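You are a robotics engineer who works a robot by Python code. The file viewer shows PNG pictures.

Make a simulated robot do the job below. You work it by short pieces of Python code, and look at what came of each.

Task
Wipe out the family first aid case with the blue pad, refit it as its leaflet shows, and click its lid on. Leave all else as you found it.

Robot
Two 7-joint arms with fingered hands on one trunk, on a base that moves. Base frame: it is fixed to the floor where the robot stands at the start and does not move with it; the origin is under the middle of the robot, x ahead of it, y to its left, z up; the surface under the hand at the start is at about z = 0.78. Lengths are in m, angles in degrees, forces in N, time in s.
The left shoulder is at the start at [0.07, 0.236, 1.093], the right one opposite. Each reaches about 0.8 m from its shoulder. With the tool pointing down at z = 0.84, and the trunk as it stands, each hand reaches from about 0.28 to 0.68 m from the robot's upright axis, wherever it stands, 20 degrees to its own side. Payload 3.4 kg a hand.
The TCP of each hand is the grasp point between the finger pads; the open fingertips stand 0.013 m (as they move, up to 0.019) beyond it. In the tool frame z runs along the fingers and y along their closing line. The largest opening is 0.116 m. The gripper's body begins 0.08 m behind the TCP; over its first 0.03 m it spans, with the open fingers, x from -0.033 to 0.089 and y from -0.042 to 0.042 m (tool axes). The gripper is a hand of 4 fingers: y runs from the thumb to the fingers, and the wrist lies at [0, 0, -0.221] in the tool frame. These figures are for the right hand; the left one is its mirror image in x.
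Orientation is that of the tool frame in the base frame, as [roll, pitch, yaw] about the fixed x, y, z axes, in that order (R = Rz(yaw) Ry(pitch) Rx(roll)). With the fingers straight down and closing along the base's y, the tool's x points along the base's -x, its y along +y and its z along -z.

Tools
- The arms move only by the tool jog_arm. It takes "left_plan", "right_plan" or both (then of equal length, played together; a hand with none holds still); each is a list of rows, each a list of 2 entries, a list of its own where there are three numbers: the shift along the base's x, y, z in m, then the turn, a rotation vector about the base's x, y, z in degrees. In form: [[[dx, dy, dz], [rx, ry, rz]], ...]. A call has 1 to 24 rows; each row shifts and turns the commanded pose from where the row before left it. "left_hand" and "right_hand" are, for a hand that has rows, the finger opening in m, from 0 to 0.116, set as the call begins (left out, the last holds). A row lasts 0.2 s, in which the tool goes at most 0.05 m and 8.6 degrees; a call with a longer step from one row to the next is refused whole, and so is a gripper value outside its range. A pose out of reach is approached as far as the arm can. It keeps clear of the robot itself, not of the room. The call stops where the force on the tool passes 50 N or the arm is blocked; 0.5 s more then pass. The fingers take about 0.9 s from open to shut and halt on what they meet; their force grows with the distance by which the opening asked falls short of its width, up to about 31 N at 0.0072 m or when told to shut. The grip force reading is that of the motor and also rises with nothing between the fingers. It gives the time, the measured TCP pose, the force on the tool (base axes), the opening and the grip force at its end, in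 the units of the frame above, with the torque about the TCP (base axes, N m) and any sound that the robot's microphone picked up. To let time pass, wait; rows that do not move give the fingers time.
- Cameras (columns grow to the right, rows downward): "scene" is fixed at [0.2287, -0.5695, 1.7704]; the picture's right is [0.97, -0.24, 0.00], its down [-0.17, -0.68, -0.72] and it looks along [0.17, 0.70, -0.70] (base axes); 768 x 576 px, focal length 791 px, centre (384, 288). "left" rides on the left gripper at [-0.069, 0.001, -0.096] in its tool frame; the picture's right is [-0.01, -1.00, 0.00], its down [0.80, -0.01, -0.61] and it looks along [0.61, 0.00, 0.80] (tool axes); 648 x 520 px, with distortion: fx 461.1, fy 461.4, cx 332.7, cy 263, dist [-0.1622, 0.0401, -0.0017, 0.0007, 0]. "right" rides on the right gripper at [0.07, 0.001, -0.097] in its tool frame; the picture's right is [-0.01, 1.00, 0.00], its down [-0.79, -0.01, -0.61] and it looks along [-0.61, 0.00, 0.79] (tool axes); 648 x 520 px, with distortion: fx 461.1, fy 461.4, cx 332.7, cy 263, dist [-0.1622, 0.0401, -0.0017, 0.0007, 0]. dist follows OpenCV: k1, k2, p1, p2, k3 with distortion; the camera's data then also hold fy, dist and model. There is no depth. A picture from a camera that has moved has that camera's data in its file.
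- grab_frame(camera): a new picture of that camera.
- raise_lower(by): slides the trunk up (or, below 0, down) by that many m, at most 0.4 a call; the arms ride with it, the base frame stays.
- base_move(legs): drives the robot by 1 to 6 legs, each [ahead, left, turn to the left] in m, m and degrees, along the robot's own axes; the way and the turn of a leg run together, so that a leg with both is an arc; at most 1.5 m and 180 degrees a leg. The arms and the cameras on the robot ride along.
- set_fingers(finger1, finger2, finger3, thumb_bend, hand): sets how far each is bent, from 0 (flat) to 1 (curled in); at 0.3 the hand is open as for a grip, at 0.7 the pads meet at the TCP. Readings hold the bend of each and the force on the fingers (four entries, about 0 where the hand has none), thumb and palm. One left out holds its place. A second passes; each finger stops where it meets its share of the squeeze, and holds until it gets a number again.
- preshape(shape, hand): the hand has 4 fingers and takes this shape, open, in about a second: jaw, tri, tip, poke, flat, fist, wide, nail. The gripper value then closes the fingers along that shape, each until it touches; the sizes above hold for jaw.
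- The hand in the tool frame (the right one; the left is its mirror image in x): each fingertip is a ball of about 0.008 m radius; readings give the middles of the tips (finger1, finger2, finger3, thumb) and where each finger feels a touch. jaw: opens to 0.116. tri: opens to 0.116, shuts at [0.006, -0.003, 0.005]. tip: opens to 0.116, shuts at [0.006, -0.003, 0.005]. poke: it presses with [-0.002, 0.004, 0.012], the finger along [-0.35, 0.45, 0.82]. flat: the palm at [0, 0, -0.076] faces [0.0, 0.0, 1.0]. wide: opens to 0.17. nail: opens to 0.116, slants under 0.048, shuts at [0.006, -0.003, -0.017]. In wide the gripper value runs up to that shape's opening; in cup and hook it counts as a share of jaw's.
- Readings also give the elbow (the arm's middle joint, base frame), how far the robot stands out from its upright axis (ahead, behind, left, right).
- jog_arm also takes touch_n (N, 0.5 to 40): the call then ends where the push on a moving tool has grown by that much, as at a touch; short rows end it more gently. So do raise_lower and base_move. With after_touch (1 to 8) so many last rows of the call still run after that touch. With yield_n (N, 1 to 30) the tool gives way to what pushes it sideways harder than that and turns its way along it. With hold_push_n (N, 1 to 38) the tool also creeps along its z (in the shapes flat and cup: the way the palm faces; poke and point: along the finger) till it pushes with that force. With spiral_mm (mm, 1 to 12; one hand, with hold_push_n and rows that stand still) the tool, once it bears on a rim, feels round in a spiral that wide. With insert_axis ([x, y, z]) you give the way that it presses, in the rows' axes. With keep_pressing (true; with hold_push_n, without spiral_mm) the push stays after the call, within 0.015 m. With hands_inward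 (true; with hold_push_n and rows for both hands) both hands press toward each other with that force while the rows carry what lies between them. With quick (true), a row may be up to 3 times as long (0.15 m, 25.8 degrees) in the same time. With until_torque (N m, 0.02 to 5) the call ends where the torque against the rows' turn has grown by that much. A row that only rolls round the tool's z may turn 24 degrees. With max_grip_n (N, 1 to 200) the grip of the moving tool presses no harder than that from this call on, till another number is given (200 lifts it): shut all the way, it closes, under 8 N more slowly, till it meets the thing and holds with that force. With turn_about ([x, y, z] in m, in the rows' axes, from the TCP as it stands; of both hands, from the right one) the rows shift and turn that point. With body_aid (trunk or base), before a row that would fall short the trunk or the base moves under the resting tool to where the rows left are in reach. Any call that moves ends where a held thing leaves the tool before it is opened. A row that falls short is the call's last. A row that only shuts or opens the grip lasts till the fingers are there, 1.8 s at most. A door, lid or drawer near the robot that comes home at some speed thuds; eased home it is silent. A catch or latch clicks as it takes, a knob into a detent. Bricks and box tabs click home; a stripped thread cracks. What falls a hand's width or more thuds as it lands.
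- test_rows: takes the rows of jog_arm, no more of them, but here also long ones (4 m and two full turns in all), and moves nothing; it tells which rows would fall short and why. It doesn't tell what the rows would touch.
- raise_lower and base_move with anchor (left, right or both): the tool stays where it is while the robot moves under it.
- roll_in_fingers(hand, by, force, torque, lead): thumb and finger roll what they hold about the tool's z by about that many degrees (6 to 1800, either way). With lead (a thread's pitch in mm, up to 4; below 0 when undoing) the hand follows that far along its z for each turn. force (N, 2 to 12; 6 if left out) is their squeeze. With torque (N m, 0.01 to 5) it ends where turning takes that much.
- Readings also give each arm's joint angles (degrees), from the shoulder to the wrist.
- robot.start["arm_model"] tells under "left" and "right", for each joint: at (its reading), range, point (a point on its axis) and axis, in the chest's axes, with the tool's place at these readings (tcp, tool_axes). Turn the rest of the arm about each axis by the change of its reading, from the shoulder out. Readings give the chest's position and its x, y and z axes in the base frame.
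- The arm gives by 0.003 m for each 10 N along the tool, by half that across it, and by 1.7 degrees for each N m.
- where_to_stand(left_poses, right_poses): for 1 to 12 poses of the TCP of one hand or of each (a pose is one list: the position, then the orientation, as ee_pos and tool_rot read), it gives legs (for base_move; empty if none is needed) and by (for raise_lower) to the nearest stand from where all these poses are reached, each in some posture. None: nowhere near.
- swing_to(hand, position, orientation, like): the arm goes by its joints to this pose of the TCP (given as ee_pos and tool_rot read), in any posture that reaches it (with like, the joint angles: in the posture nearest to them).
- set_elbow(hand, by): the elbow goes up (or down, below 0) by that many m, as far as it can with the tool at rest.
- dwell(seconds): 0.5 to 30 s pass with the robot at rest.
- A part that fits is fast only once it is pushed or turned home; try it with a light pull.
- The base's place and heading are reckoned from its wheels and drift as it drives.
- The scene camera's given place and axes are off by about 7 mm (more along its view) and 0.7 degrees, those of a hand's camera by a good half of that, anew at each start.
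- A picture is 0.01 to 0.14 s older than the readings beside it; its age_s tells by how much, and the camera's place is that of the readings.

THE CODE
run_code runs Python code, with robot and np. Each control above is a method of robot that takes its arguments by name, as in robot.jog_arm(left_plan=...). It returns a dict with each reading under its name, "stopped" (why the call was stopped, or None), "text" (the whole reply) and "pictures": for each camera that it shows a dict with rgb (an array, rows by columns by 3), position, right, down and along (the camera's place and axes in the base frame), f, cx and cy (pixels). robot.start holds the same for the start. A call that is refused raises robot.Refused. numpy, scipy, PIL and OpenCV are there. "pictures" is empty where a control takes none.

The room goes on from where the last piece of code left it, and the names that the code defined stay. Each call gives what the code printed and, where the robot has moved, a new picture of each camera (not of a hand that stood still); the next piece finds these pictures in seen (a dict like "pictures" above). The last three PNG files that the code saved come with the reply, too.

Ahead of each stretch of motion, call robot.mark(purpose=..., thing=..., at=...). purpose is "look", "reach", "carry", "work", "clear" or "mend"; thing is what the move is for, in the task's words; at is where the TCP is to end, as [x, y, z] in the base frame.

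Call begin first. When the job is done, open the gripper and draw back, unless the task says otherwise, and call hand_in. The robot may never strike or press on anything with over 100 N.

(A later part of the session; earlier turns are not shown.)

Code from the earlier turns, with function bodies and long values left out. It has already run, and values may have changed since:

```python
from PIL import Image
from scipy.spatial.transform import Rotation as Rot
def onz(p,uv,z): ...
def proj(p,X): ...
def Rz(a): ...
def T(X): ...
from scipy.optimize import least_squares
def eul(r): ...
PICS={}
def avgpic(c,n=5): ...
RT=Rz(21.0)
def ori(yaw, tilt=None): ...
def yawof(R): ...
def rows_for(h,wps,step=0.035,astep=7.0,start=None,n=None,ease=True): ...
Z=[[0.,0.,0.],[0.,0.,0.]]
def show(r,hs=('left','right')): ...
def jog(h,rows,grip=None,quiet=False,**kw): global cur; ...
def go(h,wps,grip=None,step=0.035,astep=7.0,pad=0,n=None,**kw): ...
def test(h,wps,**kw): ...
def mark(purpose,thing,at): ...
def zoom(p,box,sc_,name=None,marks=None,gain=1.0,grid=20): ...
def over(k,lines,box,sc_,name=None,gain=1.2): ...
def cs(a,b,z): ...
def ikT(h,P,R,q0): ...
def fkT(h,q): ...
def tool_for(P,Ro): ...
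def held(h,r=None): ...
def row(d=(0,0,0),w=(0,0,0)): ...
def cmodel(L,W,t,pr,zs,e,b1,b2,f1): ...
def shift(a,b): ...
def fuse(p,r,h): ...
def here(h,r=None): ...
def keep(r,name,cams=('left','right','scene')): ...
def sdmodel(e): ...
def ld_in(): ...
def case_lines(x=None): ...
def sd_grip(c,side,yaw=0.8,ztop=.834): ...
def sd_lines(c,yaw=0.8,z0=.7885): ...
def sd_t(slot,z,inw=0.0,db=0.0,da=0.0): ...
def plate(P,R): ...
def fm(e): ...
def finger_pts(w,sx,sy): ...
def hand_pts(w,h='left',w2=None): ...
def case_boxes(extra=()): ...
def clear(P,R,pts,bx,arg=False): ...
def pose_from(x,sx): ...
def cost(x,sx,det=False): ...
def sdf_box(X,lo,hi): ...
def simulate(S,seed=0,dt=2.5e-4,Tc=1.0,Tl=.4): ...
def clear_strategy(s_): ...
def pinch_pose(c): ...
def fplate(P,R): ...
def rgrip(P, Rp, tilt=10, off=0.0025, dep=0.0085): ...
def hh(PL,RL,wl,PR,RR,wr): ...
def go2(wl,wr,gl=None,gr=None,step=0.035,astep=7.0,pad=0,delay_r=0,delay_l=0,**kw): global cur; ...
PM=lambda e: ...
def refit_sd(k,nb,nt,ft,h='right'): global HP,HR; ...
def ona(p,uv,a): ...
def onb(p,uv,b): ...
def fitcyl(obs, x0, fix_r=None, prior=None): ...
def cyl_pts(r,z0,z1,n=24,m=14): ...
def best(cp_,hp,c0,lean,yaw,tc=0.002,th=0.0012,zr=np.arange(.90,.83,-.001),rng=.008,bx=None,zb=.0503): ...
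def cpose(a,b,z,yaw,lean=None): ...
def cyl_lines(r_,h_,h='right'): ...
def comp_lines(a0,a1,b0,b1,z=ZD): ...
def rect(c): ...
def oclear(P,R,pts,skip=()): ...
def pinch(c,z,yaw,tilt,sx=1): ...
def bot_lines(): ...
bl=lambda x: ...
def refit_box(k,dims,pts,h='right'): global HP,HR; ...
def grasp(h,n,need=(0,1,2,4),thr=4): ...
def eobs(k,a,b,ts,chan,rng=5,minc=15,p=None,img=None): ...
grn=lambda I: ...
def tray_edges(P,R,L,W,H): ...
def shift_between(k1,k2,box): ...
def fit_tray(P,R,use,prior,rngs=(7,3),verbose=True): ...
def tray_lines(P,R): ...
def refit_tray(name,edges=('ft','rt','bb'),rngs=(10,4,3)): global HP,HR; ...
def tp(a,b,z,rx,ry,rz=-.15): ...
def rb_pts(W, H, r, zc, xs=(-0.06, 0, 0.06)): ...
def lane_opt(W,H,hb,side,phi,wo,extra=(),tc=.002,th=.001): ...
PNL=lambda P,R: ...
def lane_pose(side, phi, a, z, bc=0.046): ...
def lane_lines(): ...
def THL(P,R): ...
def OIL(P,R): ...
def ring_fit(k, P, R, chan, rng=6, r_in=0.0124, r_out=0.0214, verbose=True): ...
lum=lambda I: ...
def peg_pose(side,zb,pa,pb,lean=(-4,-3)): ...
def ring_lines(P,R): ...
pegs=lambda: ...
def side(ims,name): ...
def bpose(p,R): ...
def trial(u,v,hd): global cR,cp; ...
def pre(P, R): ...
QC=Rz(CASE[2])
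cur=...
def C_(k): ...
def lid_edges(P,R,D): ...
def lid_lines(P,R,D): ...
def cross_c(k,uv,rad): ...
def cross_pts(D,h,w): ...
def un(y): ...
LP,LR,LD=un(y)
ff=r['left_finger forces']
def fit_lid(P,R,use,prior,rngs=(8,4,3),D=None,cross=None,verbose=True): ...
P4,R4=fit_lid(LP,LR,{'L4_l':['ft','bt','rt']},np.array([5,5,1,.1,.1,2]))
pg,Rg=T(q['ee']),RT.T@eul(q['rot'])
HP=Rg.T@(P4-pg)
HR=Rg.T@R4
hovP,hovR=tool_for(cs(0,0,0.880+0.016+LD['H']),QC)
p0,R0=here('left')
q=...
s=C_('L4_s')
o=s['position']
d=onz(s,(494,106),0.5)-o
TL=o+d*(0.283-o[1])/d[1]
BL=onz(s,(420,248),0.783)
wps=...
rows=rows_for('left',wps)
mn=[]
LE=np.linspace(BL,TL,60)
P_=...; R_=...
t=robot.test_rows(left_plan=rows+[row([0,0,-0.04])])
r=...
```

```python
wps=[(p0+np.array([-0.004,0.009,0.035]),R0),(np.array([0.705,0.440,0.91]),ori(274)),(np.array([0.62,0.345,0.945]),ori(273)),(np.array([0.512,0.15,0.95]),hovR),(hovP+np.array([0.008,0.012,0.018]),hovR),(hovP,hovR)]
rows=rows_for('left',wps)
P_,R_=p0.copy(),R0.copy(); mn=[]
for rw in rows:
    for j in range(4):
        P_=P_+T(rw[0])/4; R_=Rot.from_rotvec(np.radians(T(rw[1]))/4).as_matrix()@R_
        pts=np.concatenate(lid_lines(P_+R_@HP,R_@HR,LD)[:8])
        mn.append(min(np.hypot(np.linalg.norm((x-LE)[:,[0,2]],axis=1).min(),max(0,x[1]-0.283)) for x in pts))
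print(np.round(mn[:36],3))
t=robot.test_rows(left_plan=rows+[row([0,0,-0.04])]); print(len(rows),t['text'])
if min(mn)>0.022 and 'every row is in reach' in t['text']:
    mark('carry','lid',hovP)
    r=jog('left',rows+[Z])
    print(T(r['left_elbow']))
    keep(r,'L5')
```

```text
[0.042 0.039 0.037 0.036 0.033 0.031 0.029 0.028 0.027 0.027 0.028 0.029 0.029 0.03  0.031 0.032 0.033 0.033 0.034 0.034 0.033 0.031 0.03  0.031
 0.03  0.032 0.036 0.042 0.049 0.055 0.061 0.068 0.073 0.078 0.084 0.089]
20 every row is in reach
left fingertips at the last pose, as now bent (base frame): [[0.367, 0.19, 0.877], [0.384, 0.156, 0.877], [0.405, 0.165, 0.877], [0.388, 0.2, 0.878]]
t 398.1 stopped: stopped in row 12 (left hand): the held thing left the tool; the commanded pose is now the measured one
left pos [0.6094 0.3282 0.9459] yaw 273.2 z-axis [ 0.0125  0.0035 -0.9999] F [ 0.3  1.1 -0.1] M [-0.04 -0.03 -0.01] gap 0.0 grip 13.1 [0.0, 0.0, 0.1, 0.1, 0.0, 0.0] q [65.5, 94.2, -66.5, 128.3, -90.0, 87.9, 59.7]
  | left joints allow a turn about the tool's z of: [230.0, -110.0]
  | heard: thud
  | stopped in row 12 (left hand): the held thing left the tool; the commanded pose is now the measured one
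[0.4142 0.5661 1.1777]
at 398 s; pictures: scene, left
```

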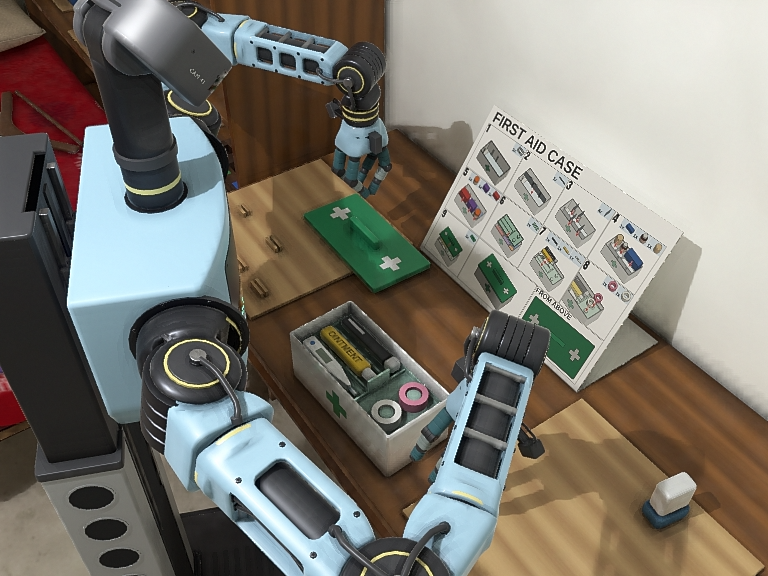

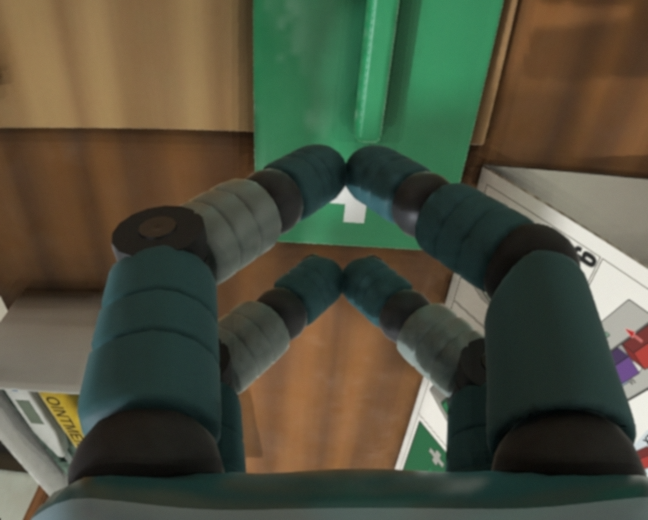

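```python
PICS['L5_s']['rgb']=avgpic('scene',8); PICS['L5_l']['rgb']=avgpic('left',6)
zoom(PICS['L5_s'],(295,180,445,300),7,'a.png',gain=1.5)
zoom(PICS['L5_l'],(240,0,520,260),4,'b.png',gain=1.4)
d=np.abs(PICS['L5_s']['rgb'].astype(float)-PICS['L0_s']['rgb'].astype(float)).mean(2)
Image.fromarray(np.clip(d*5,0,255).astype(np.uint8)).save('c.png')
print(r['text'])
```

```text
t: 398.1
left_ee_pos: [0.4512, 0.5247, 0.9462]
left_tool_rot: [-179.3, 0.2, -65.9]
left_ft_force: [-0.1, 1.1, -0.1]
left_torque: [-0.03, -0.04, -0.01]
left_finger_gap: 0.0
left_finger_force: 13.1
left_shape: jaw
left_bend: [0.7, 0.7, 0.7, 0.7]
left_finger forces: [0.0, 0.0, 0.1, 0.1, 0.0, 0.0]
left_fingertips: [[-0.0195, 0.0082, 0.0047], [0.0188, 0.0074, 0.0053], [0.0191, -0.0069, 0.0054], [-0.0192, -0.0072, 0.0058]]
left_joint angles: [65.5, 94.2, -66.5, 128.3, -90.0, 87.9, 59.7]
left_elbow: [0.1838, 0.6769, 1.1777]
right_ee_pos: [0.4737, -0.0192, 0.9357]
right_tool_rot: [-179.3, 12.3, -64.9]
right_ft_force: [-0.3, 0.0, 0.5]
right_torque: [-0.03, 0.03, -0.01]
right_finger_gap: 0.1156
right_finger_force: 0.1
right_shape: jaw
right_bend: [0.3, 0.3, 0.3, 0.26]
right_finger forces: [0.0, 0.0, 0.0, 0.1, 0.0, 0.0]
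right_fingertips: [[0.0189, 0.0658, 0.005], [-0.018, 0.0664, 0.0043], [-0.0198, -0.0668, 0.0049], [0.0182, -0.0659, 0.0048]]
right_joint angles: [76.9, 62.8, -79.0, 122.3, -85.4, 85.4, 32.5]
right_elbow: [0.3022, -0.3086, 1.1394]
left joints allow a turn about the tool's z of: [230.0, -110.0]
trunk travel left (down, up): [-0.676, 0.264]
robot x, y, heading: [0.0943, 0.1663, -1.2]
stands out: [0.461, 0.263, 0.577, 0.532]
chest position: [0.096, 0.1663, 1.1699]
chest axes: [[0.9999, -0.0168, -0.0013], [0.0168, 0.9999, -0.0013], [0.0014, 0.0012, 1.0]]
heard: thud
stopped in row 12 (left hand): the held thing left the tool; the commanded pose is now the measured one
at 398 s; pictures: a.png, b.png, c.png
```

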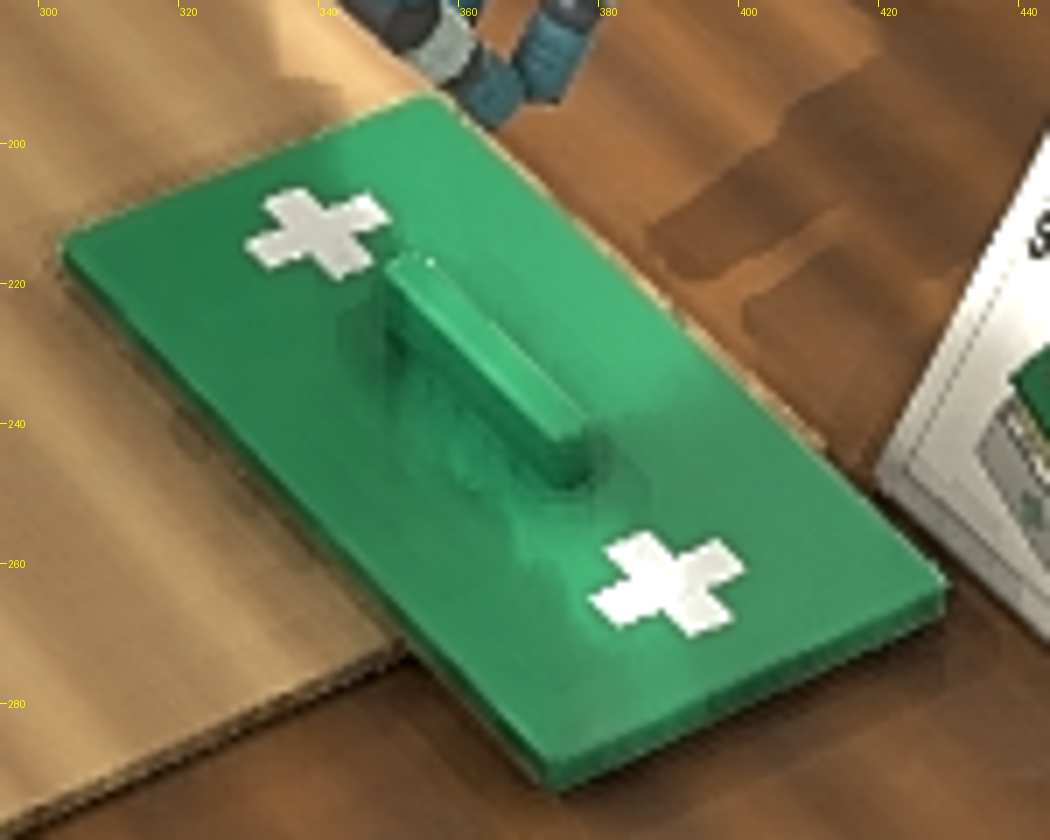

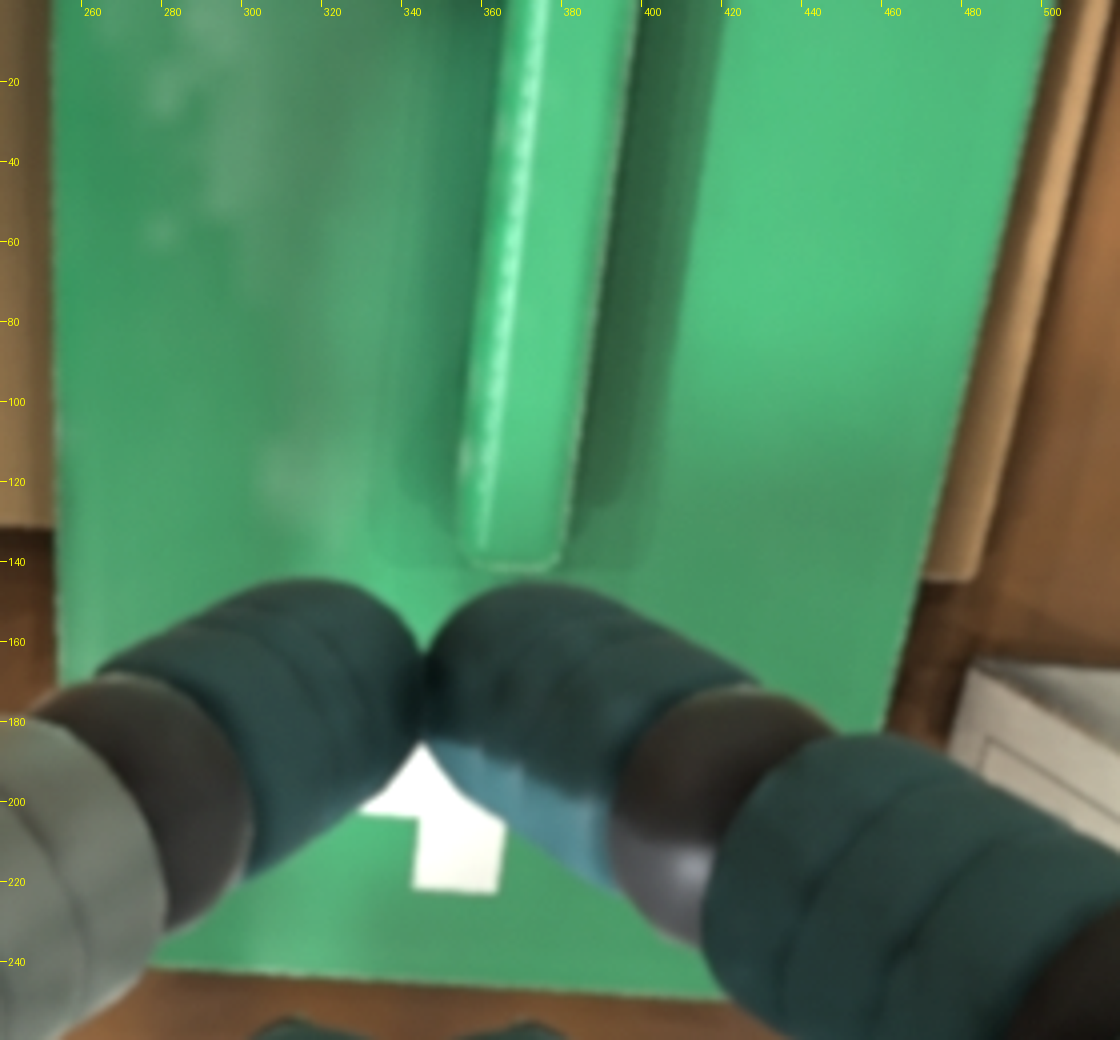

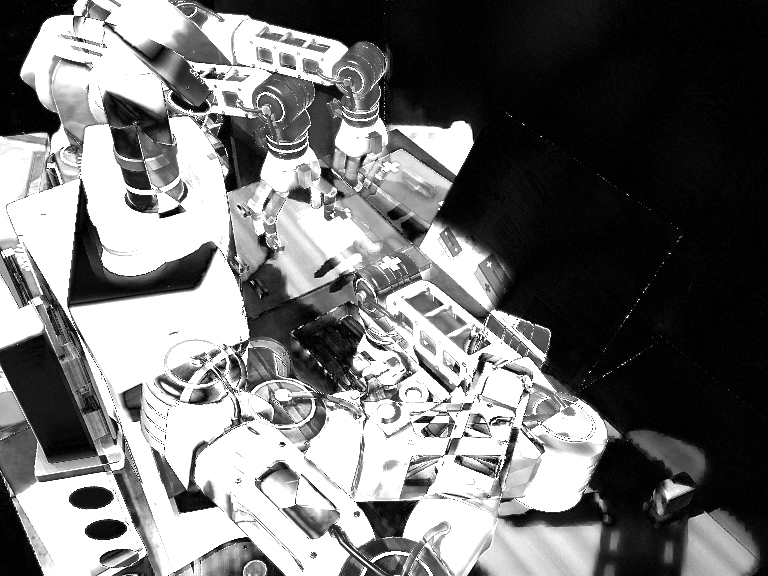

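```python
s=C_('L5_s')
c1=onz(s,cross_c('L5_s',(340,213),12),0.798); c2=onz(s,cross_c('L5_s',(390,263),13),0.798); print(c1,c2,np.linalg.norm(c1-c2))
d=c1-c2; yw=np.degrees(np.arctan2(d[1],d[0]))-90
P5,R5=fit_lid((c1+c2)/2,Rz(yw),{'L5_l':['ft','bt','rt'],'L5_s':['lt','bt','fb','rb']},np.array([5,5,3,1,1,2]),rngs=(10,6,3))
print(P5,Rot.from_matrix(R5).as_rotvec(degrees=True))
LD.update(hw=.014,hl=.088)
over('L5_s',lid_lines(P5,R5,LD),(295,180,445,300),7,'a.png',gain=1.5)
over('L5_l',lid_lines(P5,R5,LD),(240,0,520,260),3.5,'b.png',gain=1.4)
for k in ['t3_l','t4_l','t5_l','t6_l','t7_l']:
    print(k,T(PICS[k]['ee']),PICS[k]['tips'].round(4).tolist())
side([zoom(PICS[k],(200,120,480,340),2,None) for k in ['t3_l','t5_l','t7_l']],'c.png')
```

```text
[0.63   0.4432 0.798 ] [0.6284 0.2649 0.798 ] 0.1782761670789817
{('L5_l', 'ft'): (31, 1.08, 0.17), ('L5_l', 'bt'): (35, -0.11, 0.26), ('L5_l', 'rt'): (72, 0.14, 0.11), ('L5_s', 'lt'): (80, -0.3, 0.08), ('L5_s', 'bt'): (80, -0.19, 0.33), ('L5_s', 'fb'): (55, -1.46, 0.2), ('L5_s', 'rb'): (80, -0.15, 0.15)}
[0.6268 0.3497 0.8   ] [ 0.4569  0.0864 -0.2184]
t3_l [0.6162 0.4372 0.8154] [[-0.0184, 0.0063, 0.0046], [0.0191, 0.0069, 0.0038], [0.0194, -0.0067, 0.0038], [-0.0181, -0.0065, 0.0036]]
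t4_l [ 0.4247 -0.0032  0.9245] [[-0.0184, 0.0063, 0.0046], [0.0191, 0.0069, 0.0038], [0.0194, -0.0067, 0.0038], [-0.0181, -0.0065, 0.0036]]
t5_l [ 0.4236 -0.0015  0.8935] [[-0.0184, 0.0063, 0.0046], [0.0191, 0.0069, 0.0038], [0.0194, -0.0067, 0.0038], [-0.0181, -0.0065, 0.0036]]
t6_l [ 0.4247 -0.0014  0.8706] [[-0.0184, 0.0063, 0.0046], [0.0191, 0.0069, 0.0038], [0.0194, -0.0067, 0.0038], [-0.0181, -0.0065, 0.0036]]
t7_l [ 0.4255 -0.0005  0.911 ] [[-0.0191, 0.023, 0.0039], [0.0199, 0.0231, 0.0044], [0.0192, -0.0231, 0.0039], [-0.0194, -0.0232, 0.0037]]
at 398 s; pictures: a.png, b.png, c.png
```

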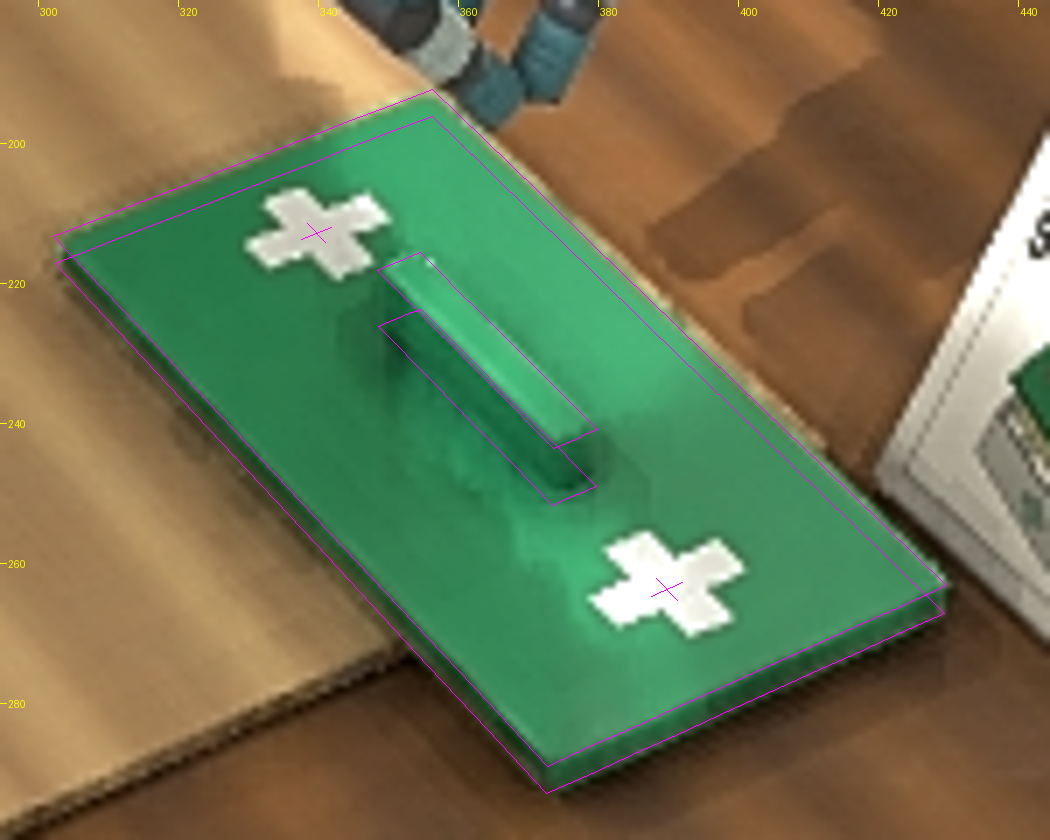

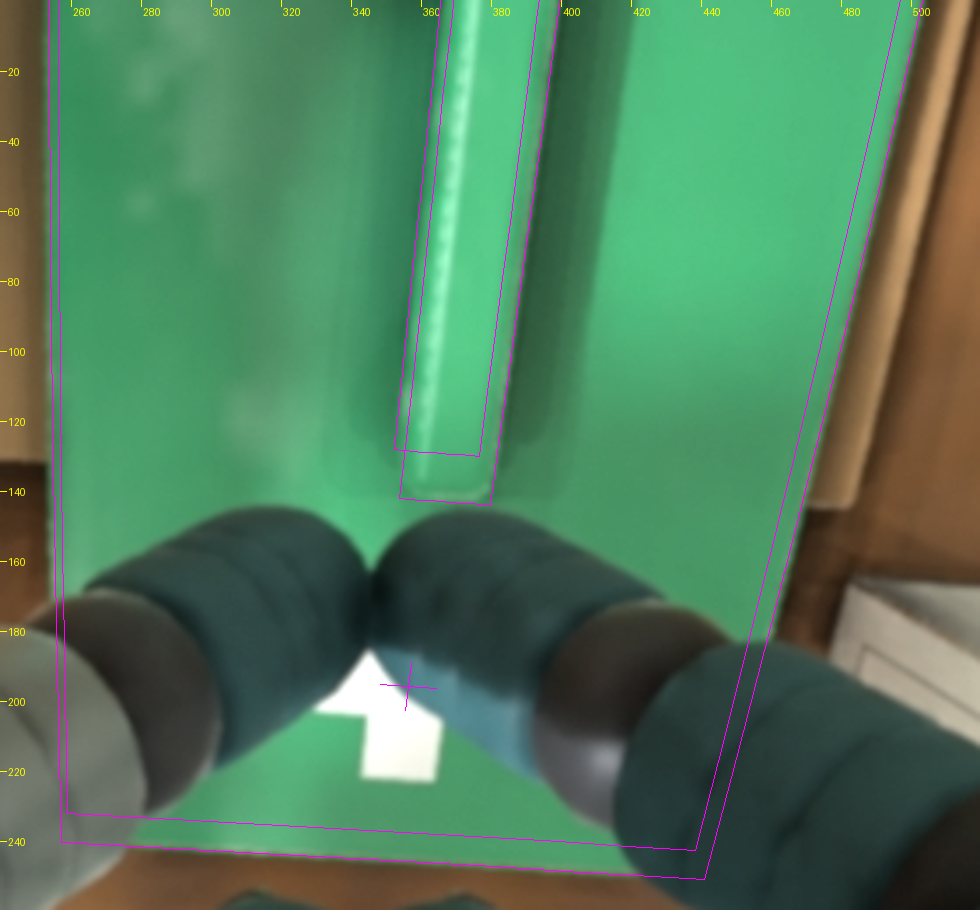

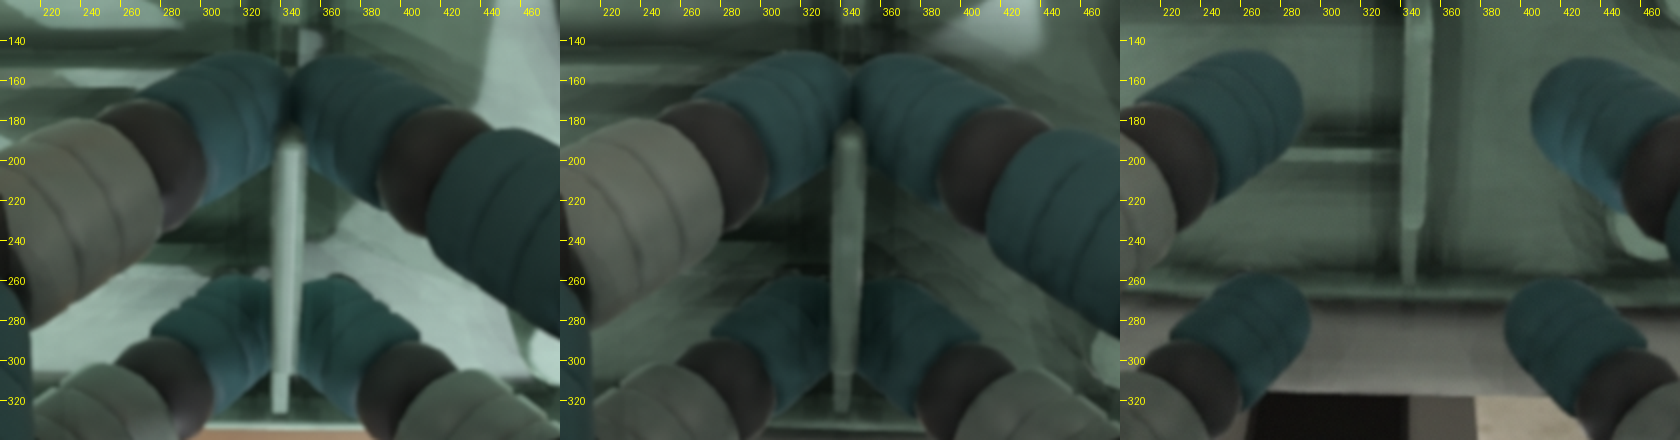

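```python
tg=np.array([0.6272,0.3495,0.820]); Rg=ori(269.5)
mark('mend','lid',tg)
r=go('left',[(tg+np.array([-0.003,-0.003,0.05]),Rg),(tg,Rg)],grip=0.036,step=0.022,pad=1)
keep(r,'L6')
P6,R6=fit_lid(np.r_[P5[:2],0.798],Rz(-0.2),{'L6_l':['ft','bt','rt']},np.array([5,5,3,.2,.2,2]),rngs=(14,6,3))
print(P6,Rot.from_matrix(R6).as_rotvec(degrees=True),T(PICS['L6_l']['ee']))
over('L6_l',lid_lines(P6,R6,LD),(60,0,620,470),1.8,'a.png',gain=1.2)
```

```text
t 400.6 stopped: None
left pos [0.6278 0.3495 0.8201] yaw 269.6 z-axis [ 0.0027  0.0024 -1.    ] F [-0.  -0.6  0.2] M [-0.02  0.02 -0.03] gap 0.0362 grip 0.0 [0.1, 0.0, 0.1, 0.1, 0.0, 0.0] q [52.6, 89.1, -76.4, 117.2, -102.2, 69.2, 51.9]
  | left joints allow a turn about the tool's z of: [220.0, -120.0]
{('L6_l', 'ft'): (31, 0.02, 0.16), ('L6_l', 'bt'): (35, -0.0, 0.15), ('L6_l', 'rt'): (80, 0.0, 0.09)}
[0.6273 0.3493 0.8   ] [ 0.2325 -0.0689 -0.1149] [0.6278 0.3495 0.8201]
at 401 s; pictures: scene, left, a.png
```

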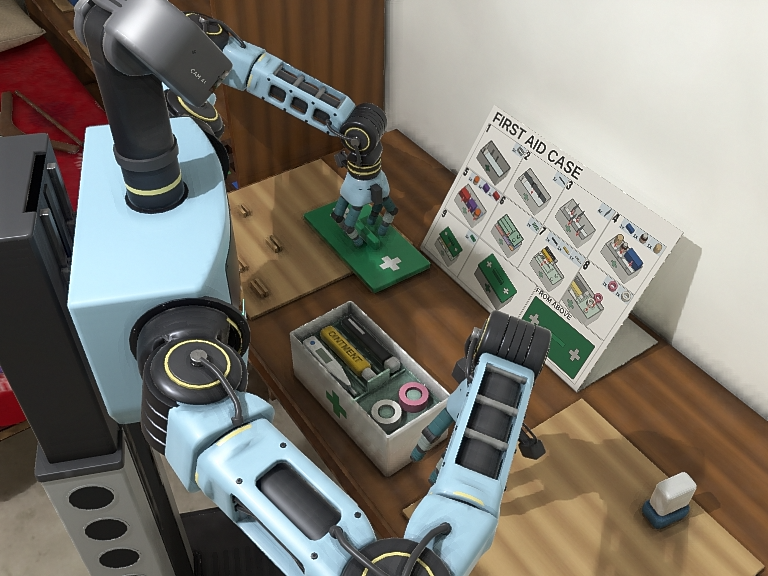

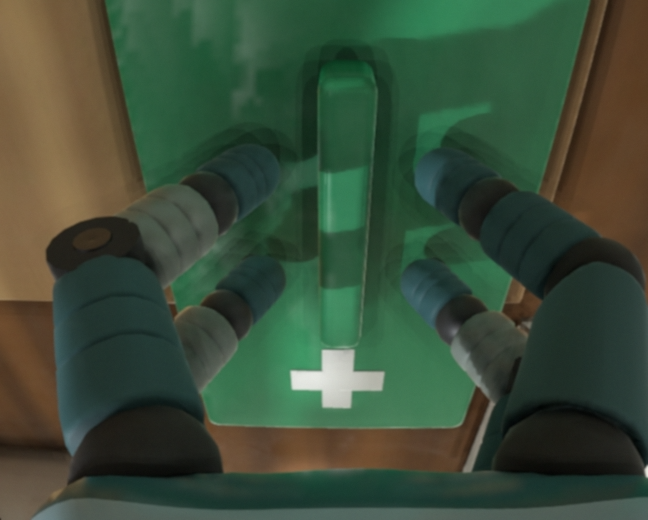

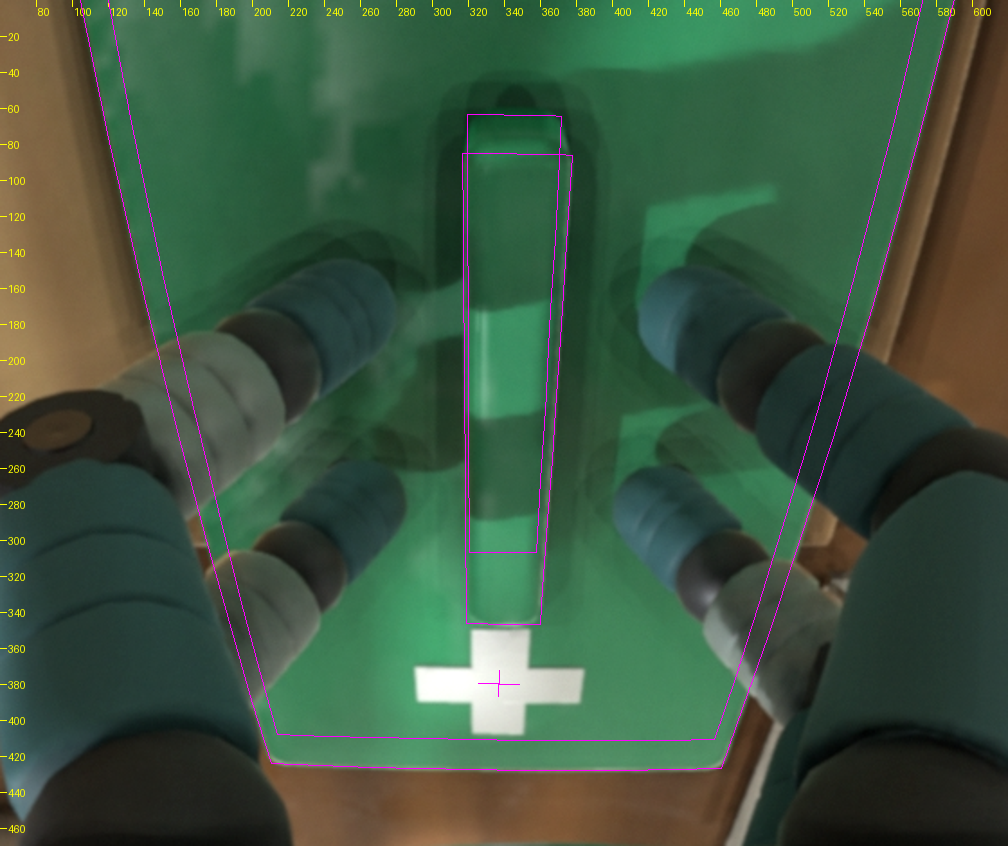

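```python
mark('mend','lid',[0.6273,0.3493,0.812])
r=jog('left',[row([-0.0002,0,-0.004])]+[row([0,0,-0.002])]*5,touch_n=2.5)
keep(r,'L7')
P7,R7=fit_lid(P6,R6,{'L7_l':['ft','bt','rt']},np.array([5,5,3,.2,.2,2]),rngs=(8,4,3))
print(P7,Rot.from_matrix(R7).as_rotvec(degrees=True),T(PICS['L7_l']['ee']),r['left_fingertips'])
```

```text
t 402.1 stopped: stopped in row 5 (left hand): the force on the tool changed by as much as was asked; the commanded pose now lies on the row's line, as far along as the tool got
left pos [0.6285 0.3501 0.8135] yaw 269.6 z-axis [ 0.0027  0.0011 -1.    ] F [-0.5  0.5 -0.4] M [ 0.   -0.02 -0.01] gap 0.0365 grip 0.1 [0.1, 0.1, 0.0, 0.0, 0.1, 0.1] q [52.0, 88.6, -76.7, 116.5, -102.6, 68.3, 51.8]
  | left joints allow a turn about the tool's z of: [220.0, -120.0]
  | stopped in row 5 (left hand): the force on the tool changed by as much as was asked; the commanded pose now lies on the row's line, as far along as the tool got
{('L7_l', 'ft'): (29, -0.04, 1.06), ('L7_l', 'bt'): (36, 0.01, 0.15), ('L7_l', 'rt'): (80, 0.0, 0.08)}
[0.6271 0.3466 0.7994] [ 0.6693 -0.274   0.1677] [0.6285 0.3501 0.8135] [[-0.0192, 0.0262, 0.0035], [0.0193, 0.0254, 0.0054], [0.0191, -0.0263, 0.005], [-0.0193, -0.0267, 0.0036]]
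at 402 s; pictures: scene, left
```

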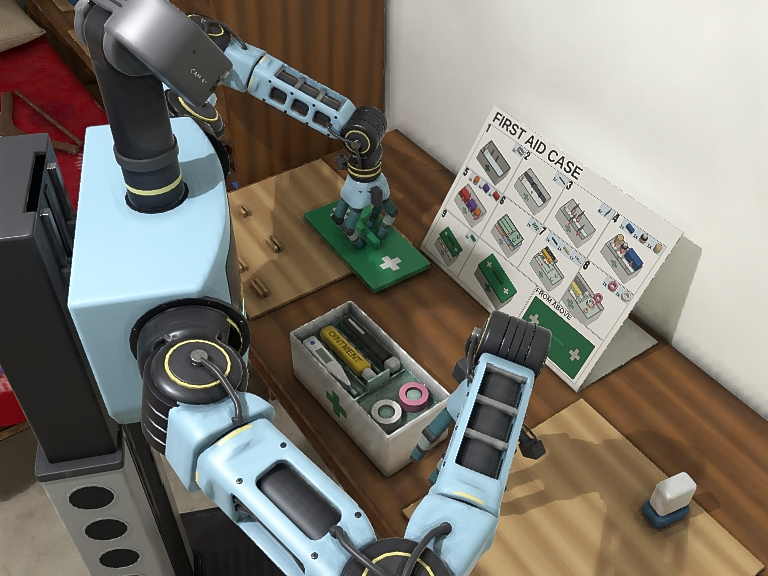

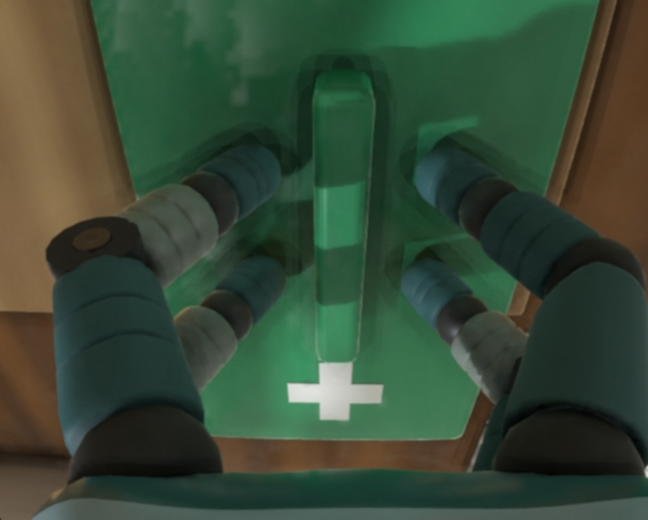

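```python
def inhand(name,verbose=False):
    q=PICS[name+'_l']; pg,Rg=T(q['ee']),RT.T@eul(q['rot'])
    P,R=fit_lid(pg+Rg@HP,Rg@HR,{name+'_l':['ft','bt','rt']},np.array([5,5,5,2,1,2]),rngs=(14,6,3),verbose=verbose)
    hp=Rg.T@(P-pg); hr=Rg.T@R
    print(name,'HP mm',(hp*1e3).round(2),'rot',Rot.from_matrix(hr@HR.T).as_rotvec(degrees=True).round(2))
    return hp,hr
r=jog('left',[row([-0.0010,-0.0008,-0.0003]),Z,Z],grip=0.0,max_grip_n=12)
for i in range(3):
    ff=r['left_finger forces']
    if min(ff[0],ff[1],ff[2],ff[4])>=6: break
    r=jog('left',[Z]*3)
keep(r,'L8',cams=('left',)); inhand('L8',True); print(r['left_fingertips'])
mark('mend','lid',[0.6275,0.3493,0.825])
r=jog('left',[row([0,0,0.004]),row([0,0,0.008]),Z,Z,Z])
keep(r,'L9'); inhand('L9',True); print(r['left_fingertips'])
```

```text
t 403.3 stopped: None
left pos [0.6282 0.3496 0.8143] yaw 269.6 z-axis [ 0.002  -0.0003 -1.    ] F [-0.2  0.4  2.6] M [-0.02  0.09 -0.04] gap 0.0116 grip 0.1 [0.4, 3.0, 0.7, 0.1, 1.6, 0.1] q [52.0, 88.6, -76.7, 116.6, -102.6, 68.4, 51.9]
  | left joints allow a turn about the tool's z of: [220.0, -120.0]
t 404.1 stopped: None
left pos [0.6282 0.3494 0.8139] yaw 269.5 z-axis [ 0.0023 -0.0001 -1.    ] F [ 1.4  0.9 -0.4] M [-0.03  0.   -0.02] gap 0.0098 grip 11.9 [10.3, 12.1, 10.3, 0.1, 11.9, 0.0] q [51.9, 88.6, -76.7, 116.8, -102.8, 68.4, 52.0]
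  | left joints allow a turn about the tool's z of: [220.0, -120.0]
{('L8_l', 'ft'): (20, 0.01, 0.12), ('L8_l', 'bt'): (27, -0.13, 1.59), ('L8_l', 'rt'): (77, 0.01, 0.1)}
L8 HP mm [ 9.62  0.94 15.45] rot [-0.88 -1.7   0.98]
[[-0.0186, 0.0126, 0.0039], [0.0191, 0.0138, 0.0038], [0.0191, -0.0127, 0.0032], [-0.0187, -0.0105, 0.0044]]
t 405.2 stopped: None
left pos [0.6255 0.3485 0.8264] yaw 269.6 z-axis [ 0.0023  0.0011 -1.    ] F [-0.5 -0.5 -1.7] M [0.   0.   0.02] gap 0.0091 grip 12.1 [11.1, 11.6, 10.5, 0.1, 11.8, 0.1] q [52.7, 89.5, -75.6, 117.9, -101.7, 69.9, 52.0]
  | left joints allow a turn about the tool's z of: [220.0, -120.0]
{('L9_l', 'ft'): (20, 0.0, 0.13), ('L9_l', 'bt'): (23, -0.06, 1.64), ('L9_l', 'rt'): (78, 0.01, 0.11)}
L9 HP mm [11.16  1.04 15.79] rot [-0.93 -1.86  0.78]
[[-0.0186, 0.0126, 0.0039], [0.0191, 0.0138, 0.0038], [0.0191, -0.0127, 0.0032], [-0.0187, -0.0105, 0.0044]]
at 405 s; pictures: scene, left
```

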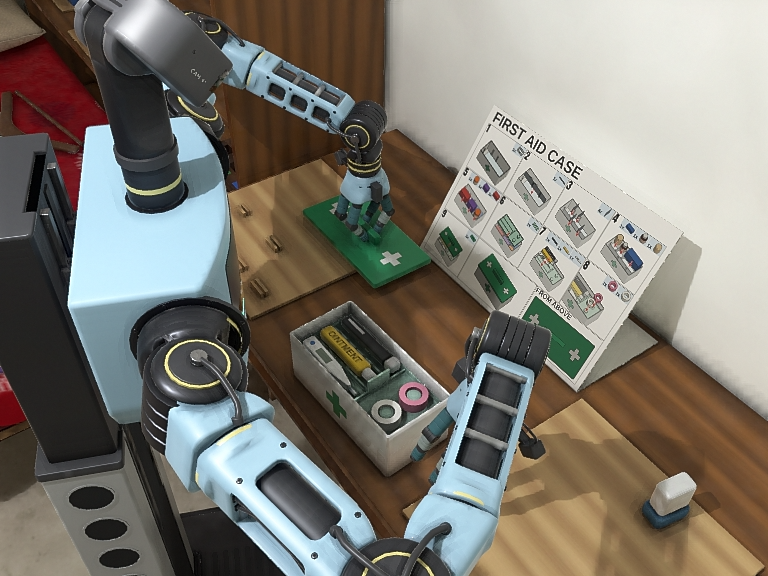

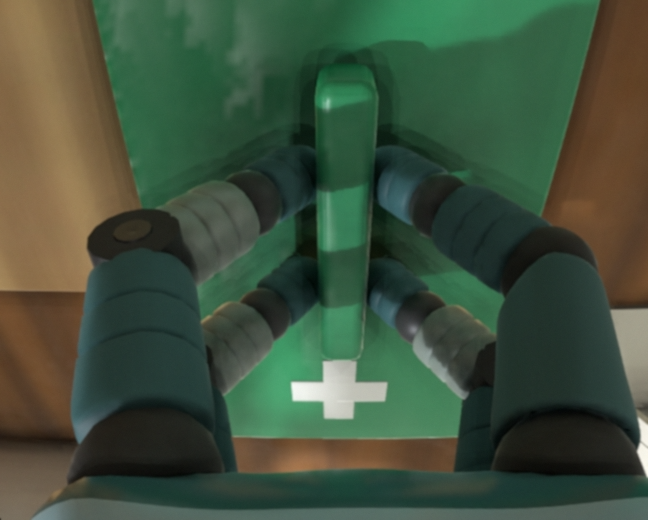

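```python
def lid_obs_left(k,P,R,rng):
    E=lid_edges(P,R,LD); obs=[]
    for e in ('ft','bt','rt'):
        for o in eobs(k,*E[e],np.linspace(0,1,160 if e!='rt' else 60),grn,rng=rng,minc=20):
            if (e!='rt' and o[1][1]<180) or (e=='rt' and 240<o[1][0]<445): obs.append((e,*o))
    return obs
def cross_obs(k,P,R,rng=5):
    c=lambda a,b:P+R@np.array([a,-LD['cx']+b,0]); h,w=.0201,.0067; red=lambda I:I[...,0]
    segs=[(c(-h,w),c(-w,w)),(c(w,w),c(h,w)),(c(-h,-w),c(-w,-w)),(c(w,-w),c(h,-w)),(c(-w,-h),c(w,-h)),(c(-h,-w),c(-h,w)),(c(h,-w),c(h,w))]
    out=[]
    for a,b in segs:
        for t,uv,n in eobs(k,a,b,np.linspace(.3,.7,4),red,rng=rng,minc=30): out.append((R.T@(a+(b-a)*t-P),uv,n))
    return out
def inhand(name,verbose=False,prior=np.array([5,5,5,2,2,2])):
    k=name+'_l'; q=PICS[k]; pg,Rg=T(q['ee']),RT.T@eul(q['rot']); P,R=pg+Rg@HP,Rg@HR; cam=C_(k)
    for rng in (12,6,3):
        obs=lid_obs_left(k,P,R,rng); co=cross_obs(k,P,R,min(rng,6))
        un=lambda y:(P+y[:3]*1e-3,Rot.from_rotvec(np.radians(y[3:6])).as_matrix()@R)
        def fun(y):
            PP,RR=un(y); E=lid_edges(PP,RR,LD)
            return np.r_[[(proj(cam,E[e][0]+(E[e][1]-E[e][0])*t)-uv)@n for e,t,uv,n in obs],[(proj(cam,PP+RR@x)-uv)@n for x,uv,n in co],y/prior]
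        rr=least_squares(fun,np.zeros(6),loss='soft_l1',f_scale=.5); P,R=un(rr.x)
    hp=Rg.T@(P-pg); hr=Rg.T@R
    print(name,'n',len(obs),len(co),'rms %.2f'%np.std(rr.fun[:-6]),'HP mm',(hp*1e3).round(2),'rot',Rot.from_matrix(hr@HR.T).as_rotvec(degrees=True).round(2),'| lid',P.round(4),Rot.from_matrix(R).as_rotvec(degrees=True).round(2))
    return hp,hr
for n in ('L3','L4','L7','L8','L9'): inhand(n)
cur=robot.dwell(seconds=2); show(cur,('left',))
keep(cur,'L10',cams=('left',)); inhand('L10')
```

```text
L3 n 123 28 rms 0.34 HP mm [ 4.5   0.98 15.6 ] rot [-0.03 -0.25  0.61] | lid [0.8122 0.4308 0.7919] [ 0.35 -0.05  5.52]
L4 n 123 28 rms 0.32 HP mm [ 2.3   0.79 15.57] rot [ 0.07 -0.33 -0.08] | lid [0.8114 0.4313 0.7923] [ 0.4  -0.12  6.25]
L7 n 121 28 rms 0.32 HP mm [ 2.27  1.52 13.91] rot [-0.3   0.02  0.22] | lid [0.627  0.3479 0.7996] [ 0.4  -0.07 -0.15]
L8 n 121 28 rms 0.34 HP mm [ 1.02  0.49 13.96] rot [-0.34 -0.04  0.07] | lid [0.6277 0.3484 0.7999] [ 0.39 -0.01 -0.11]
L9 n 120 28 rms 0.36 HP mm [ 0.92  0.57 14.06] rot [-0.29  0.14 -0.3 ] | lid [0.6249 0.3476 0.8123] [ 0.28 -0.05  0.33]
t 407.2 stopped: None
left pos [0.6254 0.3487 0.8263] yaw 269.6 z-axis [ 0.0021  0.0012 -1.    ] F [-0.3  0.4 -0.9] M [ 0.   -0.04 -0.03] gap 0.0091 grip 11.8 [11.1, 11.6, 10.5, 0.1, 11.8, 0.0] q [52.7, 89.5, -75.6, 117.9, -101.7, 69.9, 52.0]
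L10 n 121 28 rms 0.37 HP mm [ 1.    0.55 14.08] rot [-0.32  0.13 -0.3 ] | lid [0.6248 0.3477 0.8122] [ 0.3  -0.01  0.33]
at 407 s; pictures: scene
```

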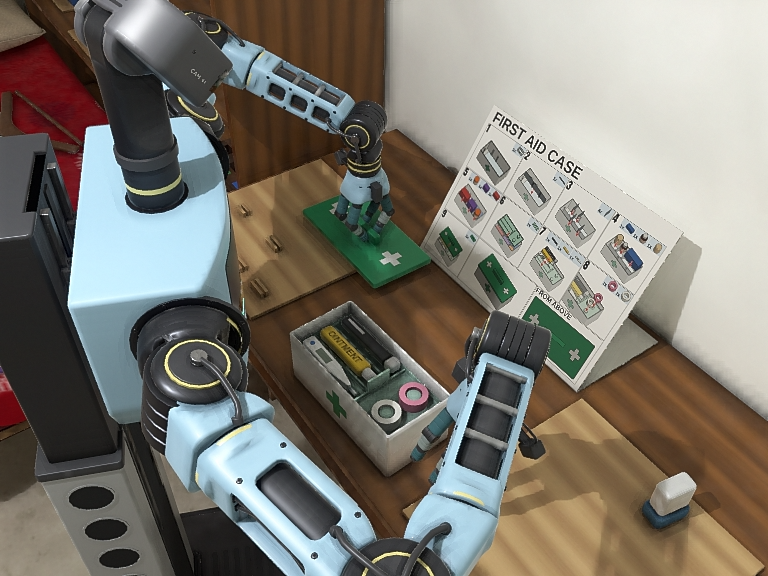

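```python
HP,HR=inhand('L10')
hovP,hovR=tool_for(cs(0,0,0.880+0.014+LD['H']),QC); print(hovP,yawof(hovR),hovR[:,2])
p0,R0=here('left')
A=np.array([0.545,0.225,0.925])
wps=[(p0+np.array([-0.018,-0.02,0.035]),R0),(A,ori(272))]
rows=rows_for('left',wps,step=0.019)
t=robot.test_rows(left_plan=rows); print(len(rows),t['text'])
mark('carry','lid',A)
r=jog('left',rows+[Z])
print(T(r['left_elbow']))
keep(r,'L11'); inhand('L11')
```

```text
L10 n 121 28 rms 0.37 HP mm [ 1.    0.55 14.08] rot [-0.32  0.13 -0.3 ] | lid [0.6248 0.3477 0.8122] [ 0.3  -0.01  0.33]
[0.4244 0.0272 0.9179] 273.25956873935047 [ 0.0022 -0.0039 -1.    ]
10 every row is in reach
left fingertips at the last pose, as now bent (base frame): [[0.41, 0.419, 0.92], [0.425, 0.384, 0.92], [0.448, 0.394, 0.92], [0.432, 0.428, 0.92]]
t 409.8 stopped: None
left pos [0.5474 0.2251 0.9234] yaw 271.8 z-axis [-0.0005 -0.0023 -1.    ] F [-0.8  0.5 -0.7] M [-0.   -0.01  0.02] gap 0.0092 grip 11.4 [12.0, 10.9, 10.4, 0.0, 12.3, 0.0] q [60.7, 76.5, -65.1, 138.3, -97.2, 92.3, 84.0]
  | left joints allow a turn about the tool's z of: [250.0, -80.0]
[0.4749 0.5244 1.1354]
L11 n 121 28 rms 0.38 HP mm [ 1.07  0.61 14.08] rot [ 0.02 -0.06 -0.02] | lid [0.5468 0.2239 0.9093] [0.15 0.13 2.6 ]
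at 410 s; pictures: scene, left
```

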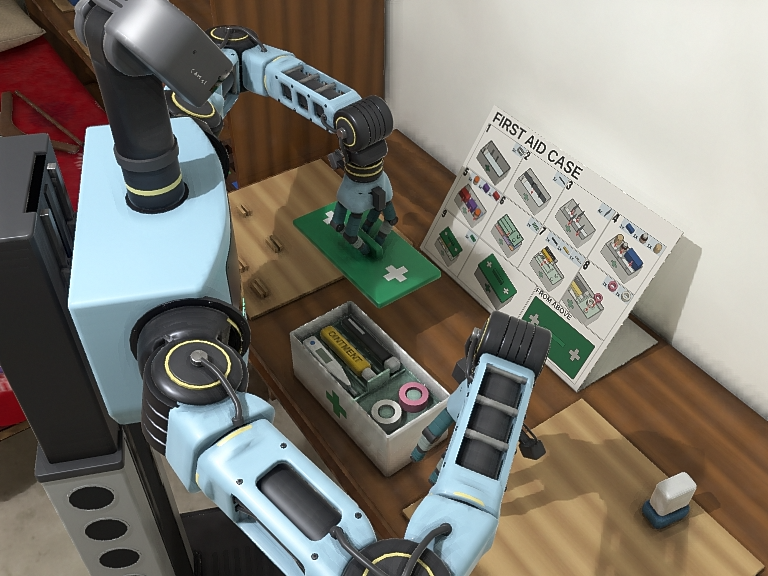

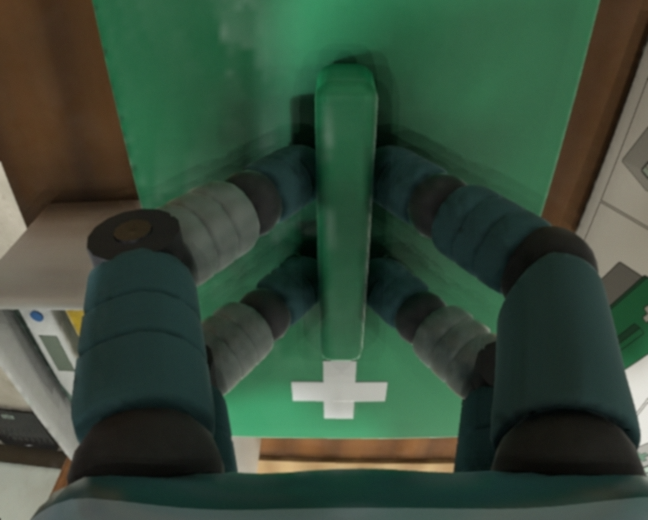

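```python
wps=[(np.array([0.505,0.125,0.932]),ori(272.8)),(hovP+np.array([0.018,0.016,0.008]),hovR),(hovP,hovR)]
rows=rows_for('left',wps,step=0.019)
t=robot.test_rows(left_plan=rows+[row([0,0,-0.04])]); print(len(rows),t['text'])
if 'every row is in reach' in t['text']:
    mark('carry','lid',hovP)
    r=jog('left',rows+[Z,Z])
    print(T(r['left_elbow']))
    keep(r,'L12'); inhand('L12')
    PICS['L12_r']['rgb']=avgpic('right',4); PICS['L12_s']['rgb']=avgpic('scene',5)
    over('L12_r',lid_lines(*held('left'),LD)[:8]+case_lines()[:4],(180,140,500,480),3,'a.png',gain=1.4)
```

```text
13 every row is in reach
left fingertips at the last pose, as now bent (base frame): [[0.366, 0.19, 0.875], [0.381, 0.155, 0.874], [0.404, 0.165, 0.875], [0.388, 0.199, 0.875]]
t 413.0 stopped: None
left pos [0.4232 0.0267 0.9175] yaw 273.5 z-axis [ 0.0016 -0.0038 -1.    ] F [ 0.6 -0.  -1.8] M [-0.03  0.02 -0.03] gap 0.0092 grip 12.2 [12.0, 10.6, 10.4, 0.0, 12.3, 0.1] q [74.5, 23.3, -83.9, 127.1, -101.9, 98.3, 127.5]
  | left joints allow a turn about the tool's z of: [300.0, -50.0]
[0.5675 0.2929 1.1003]
L12 n 121 28 rms 0.46 HP mm [ 1.76  0.42 14.49] rot [ 0.04 -0.11 -0.07] | lid [0.4229 0.0248 0.903 ] [0.12 0.   4.27]
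at 413 s; pictures: scene, left, a.png
```

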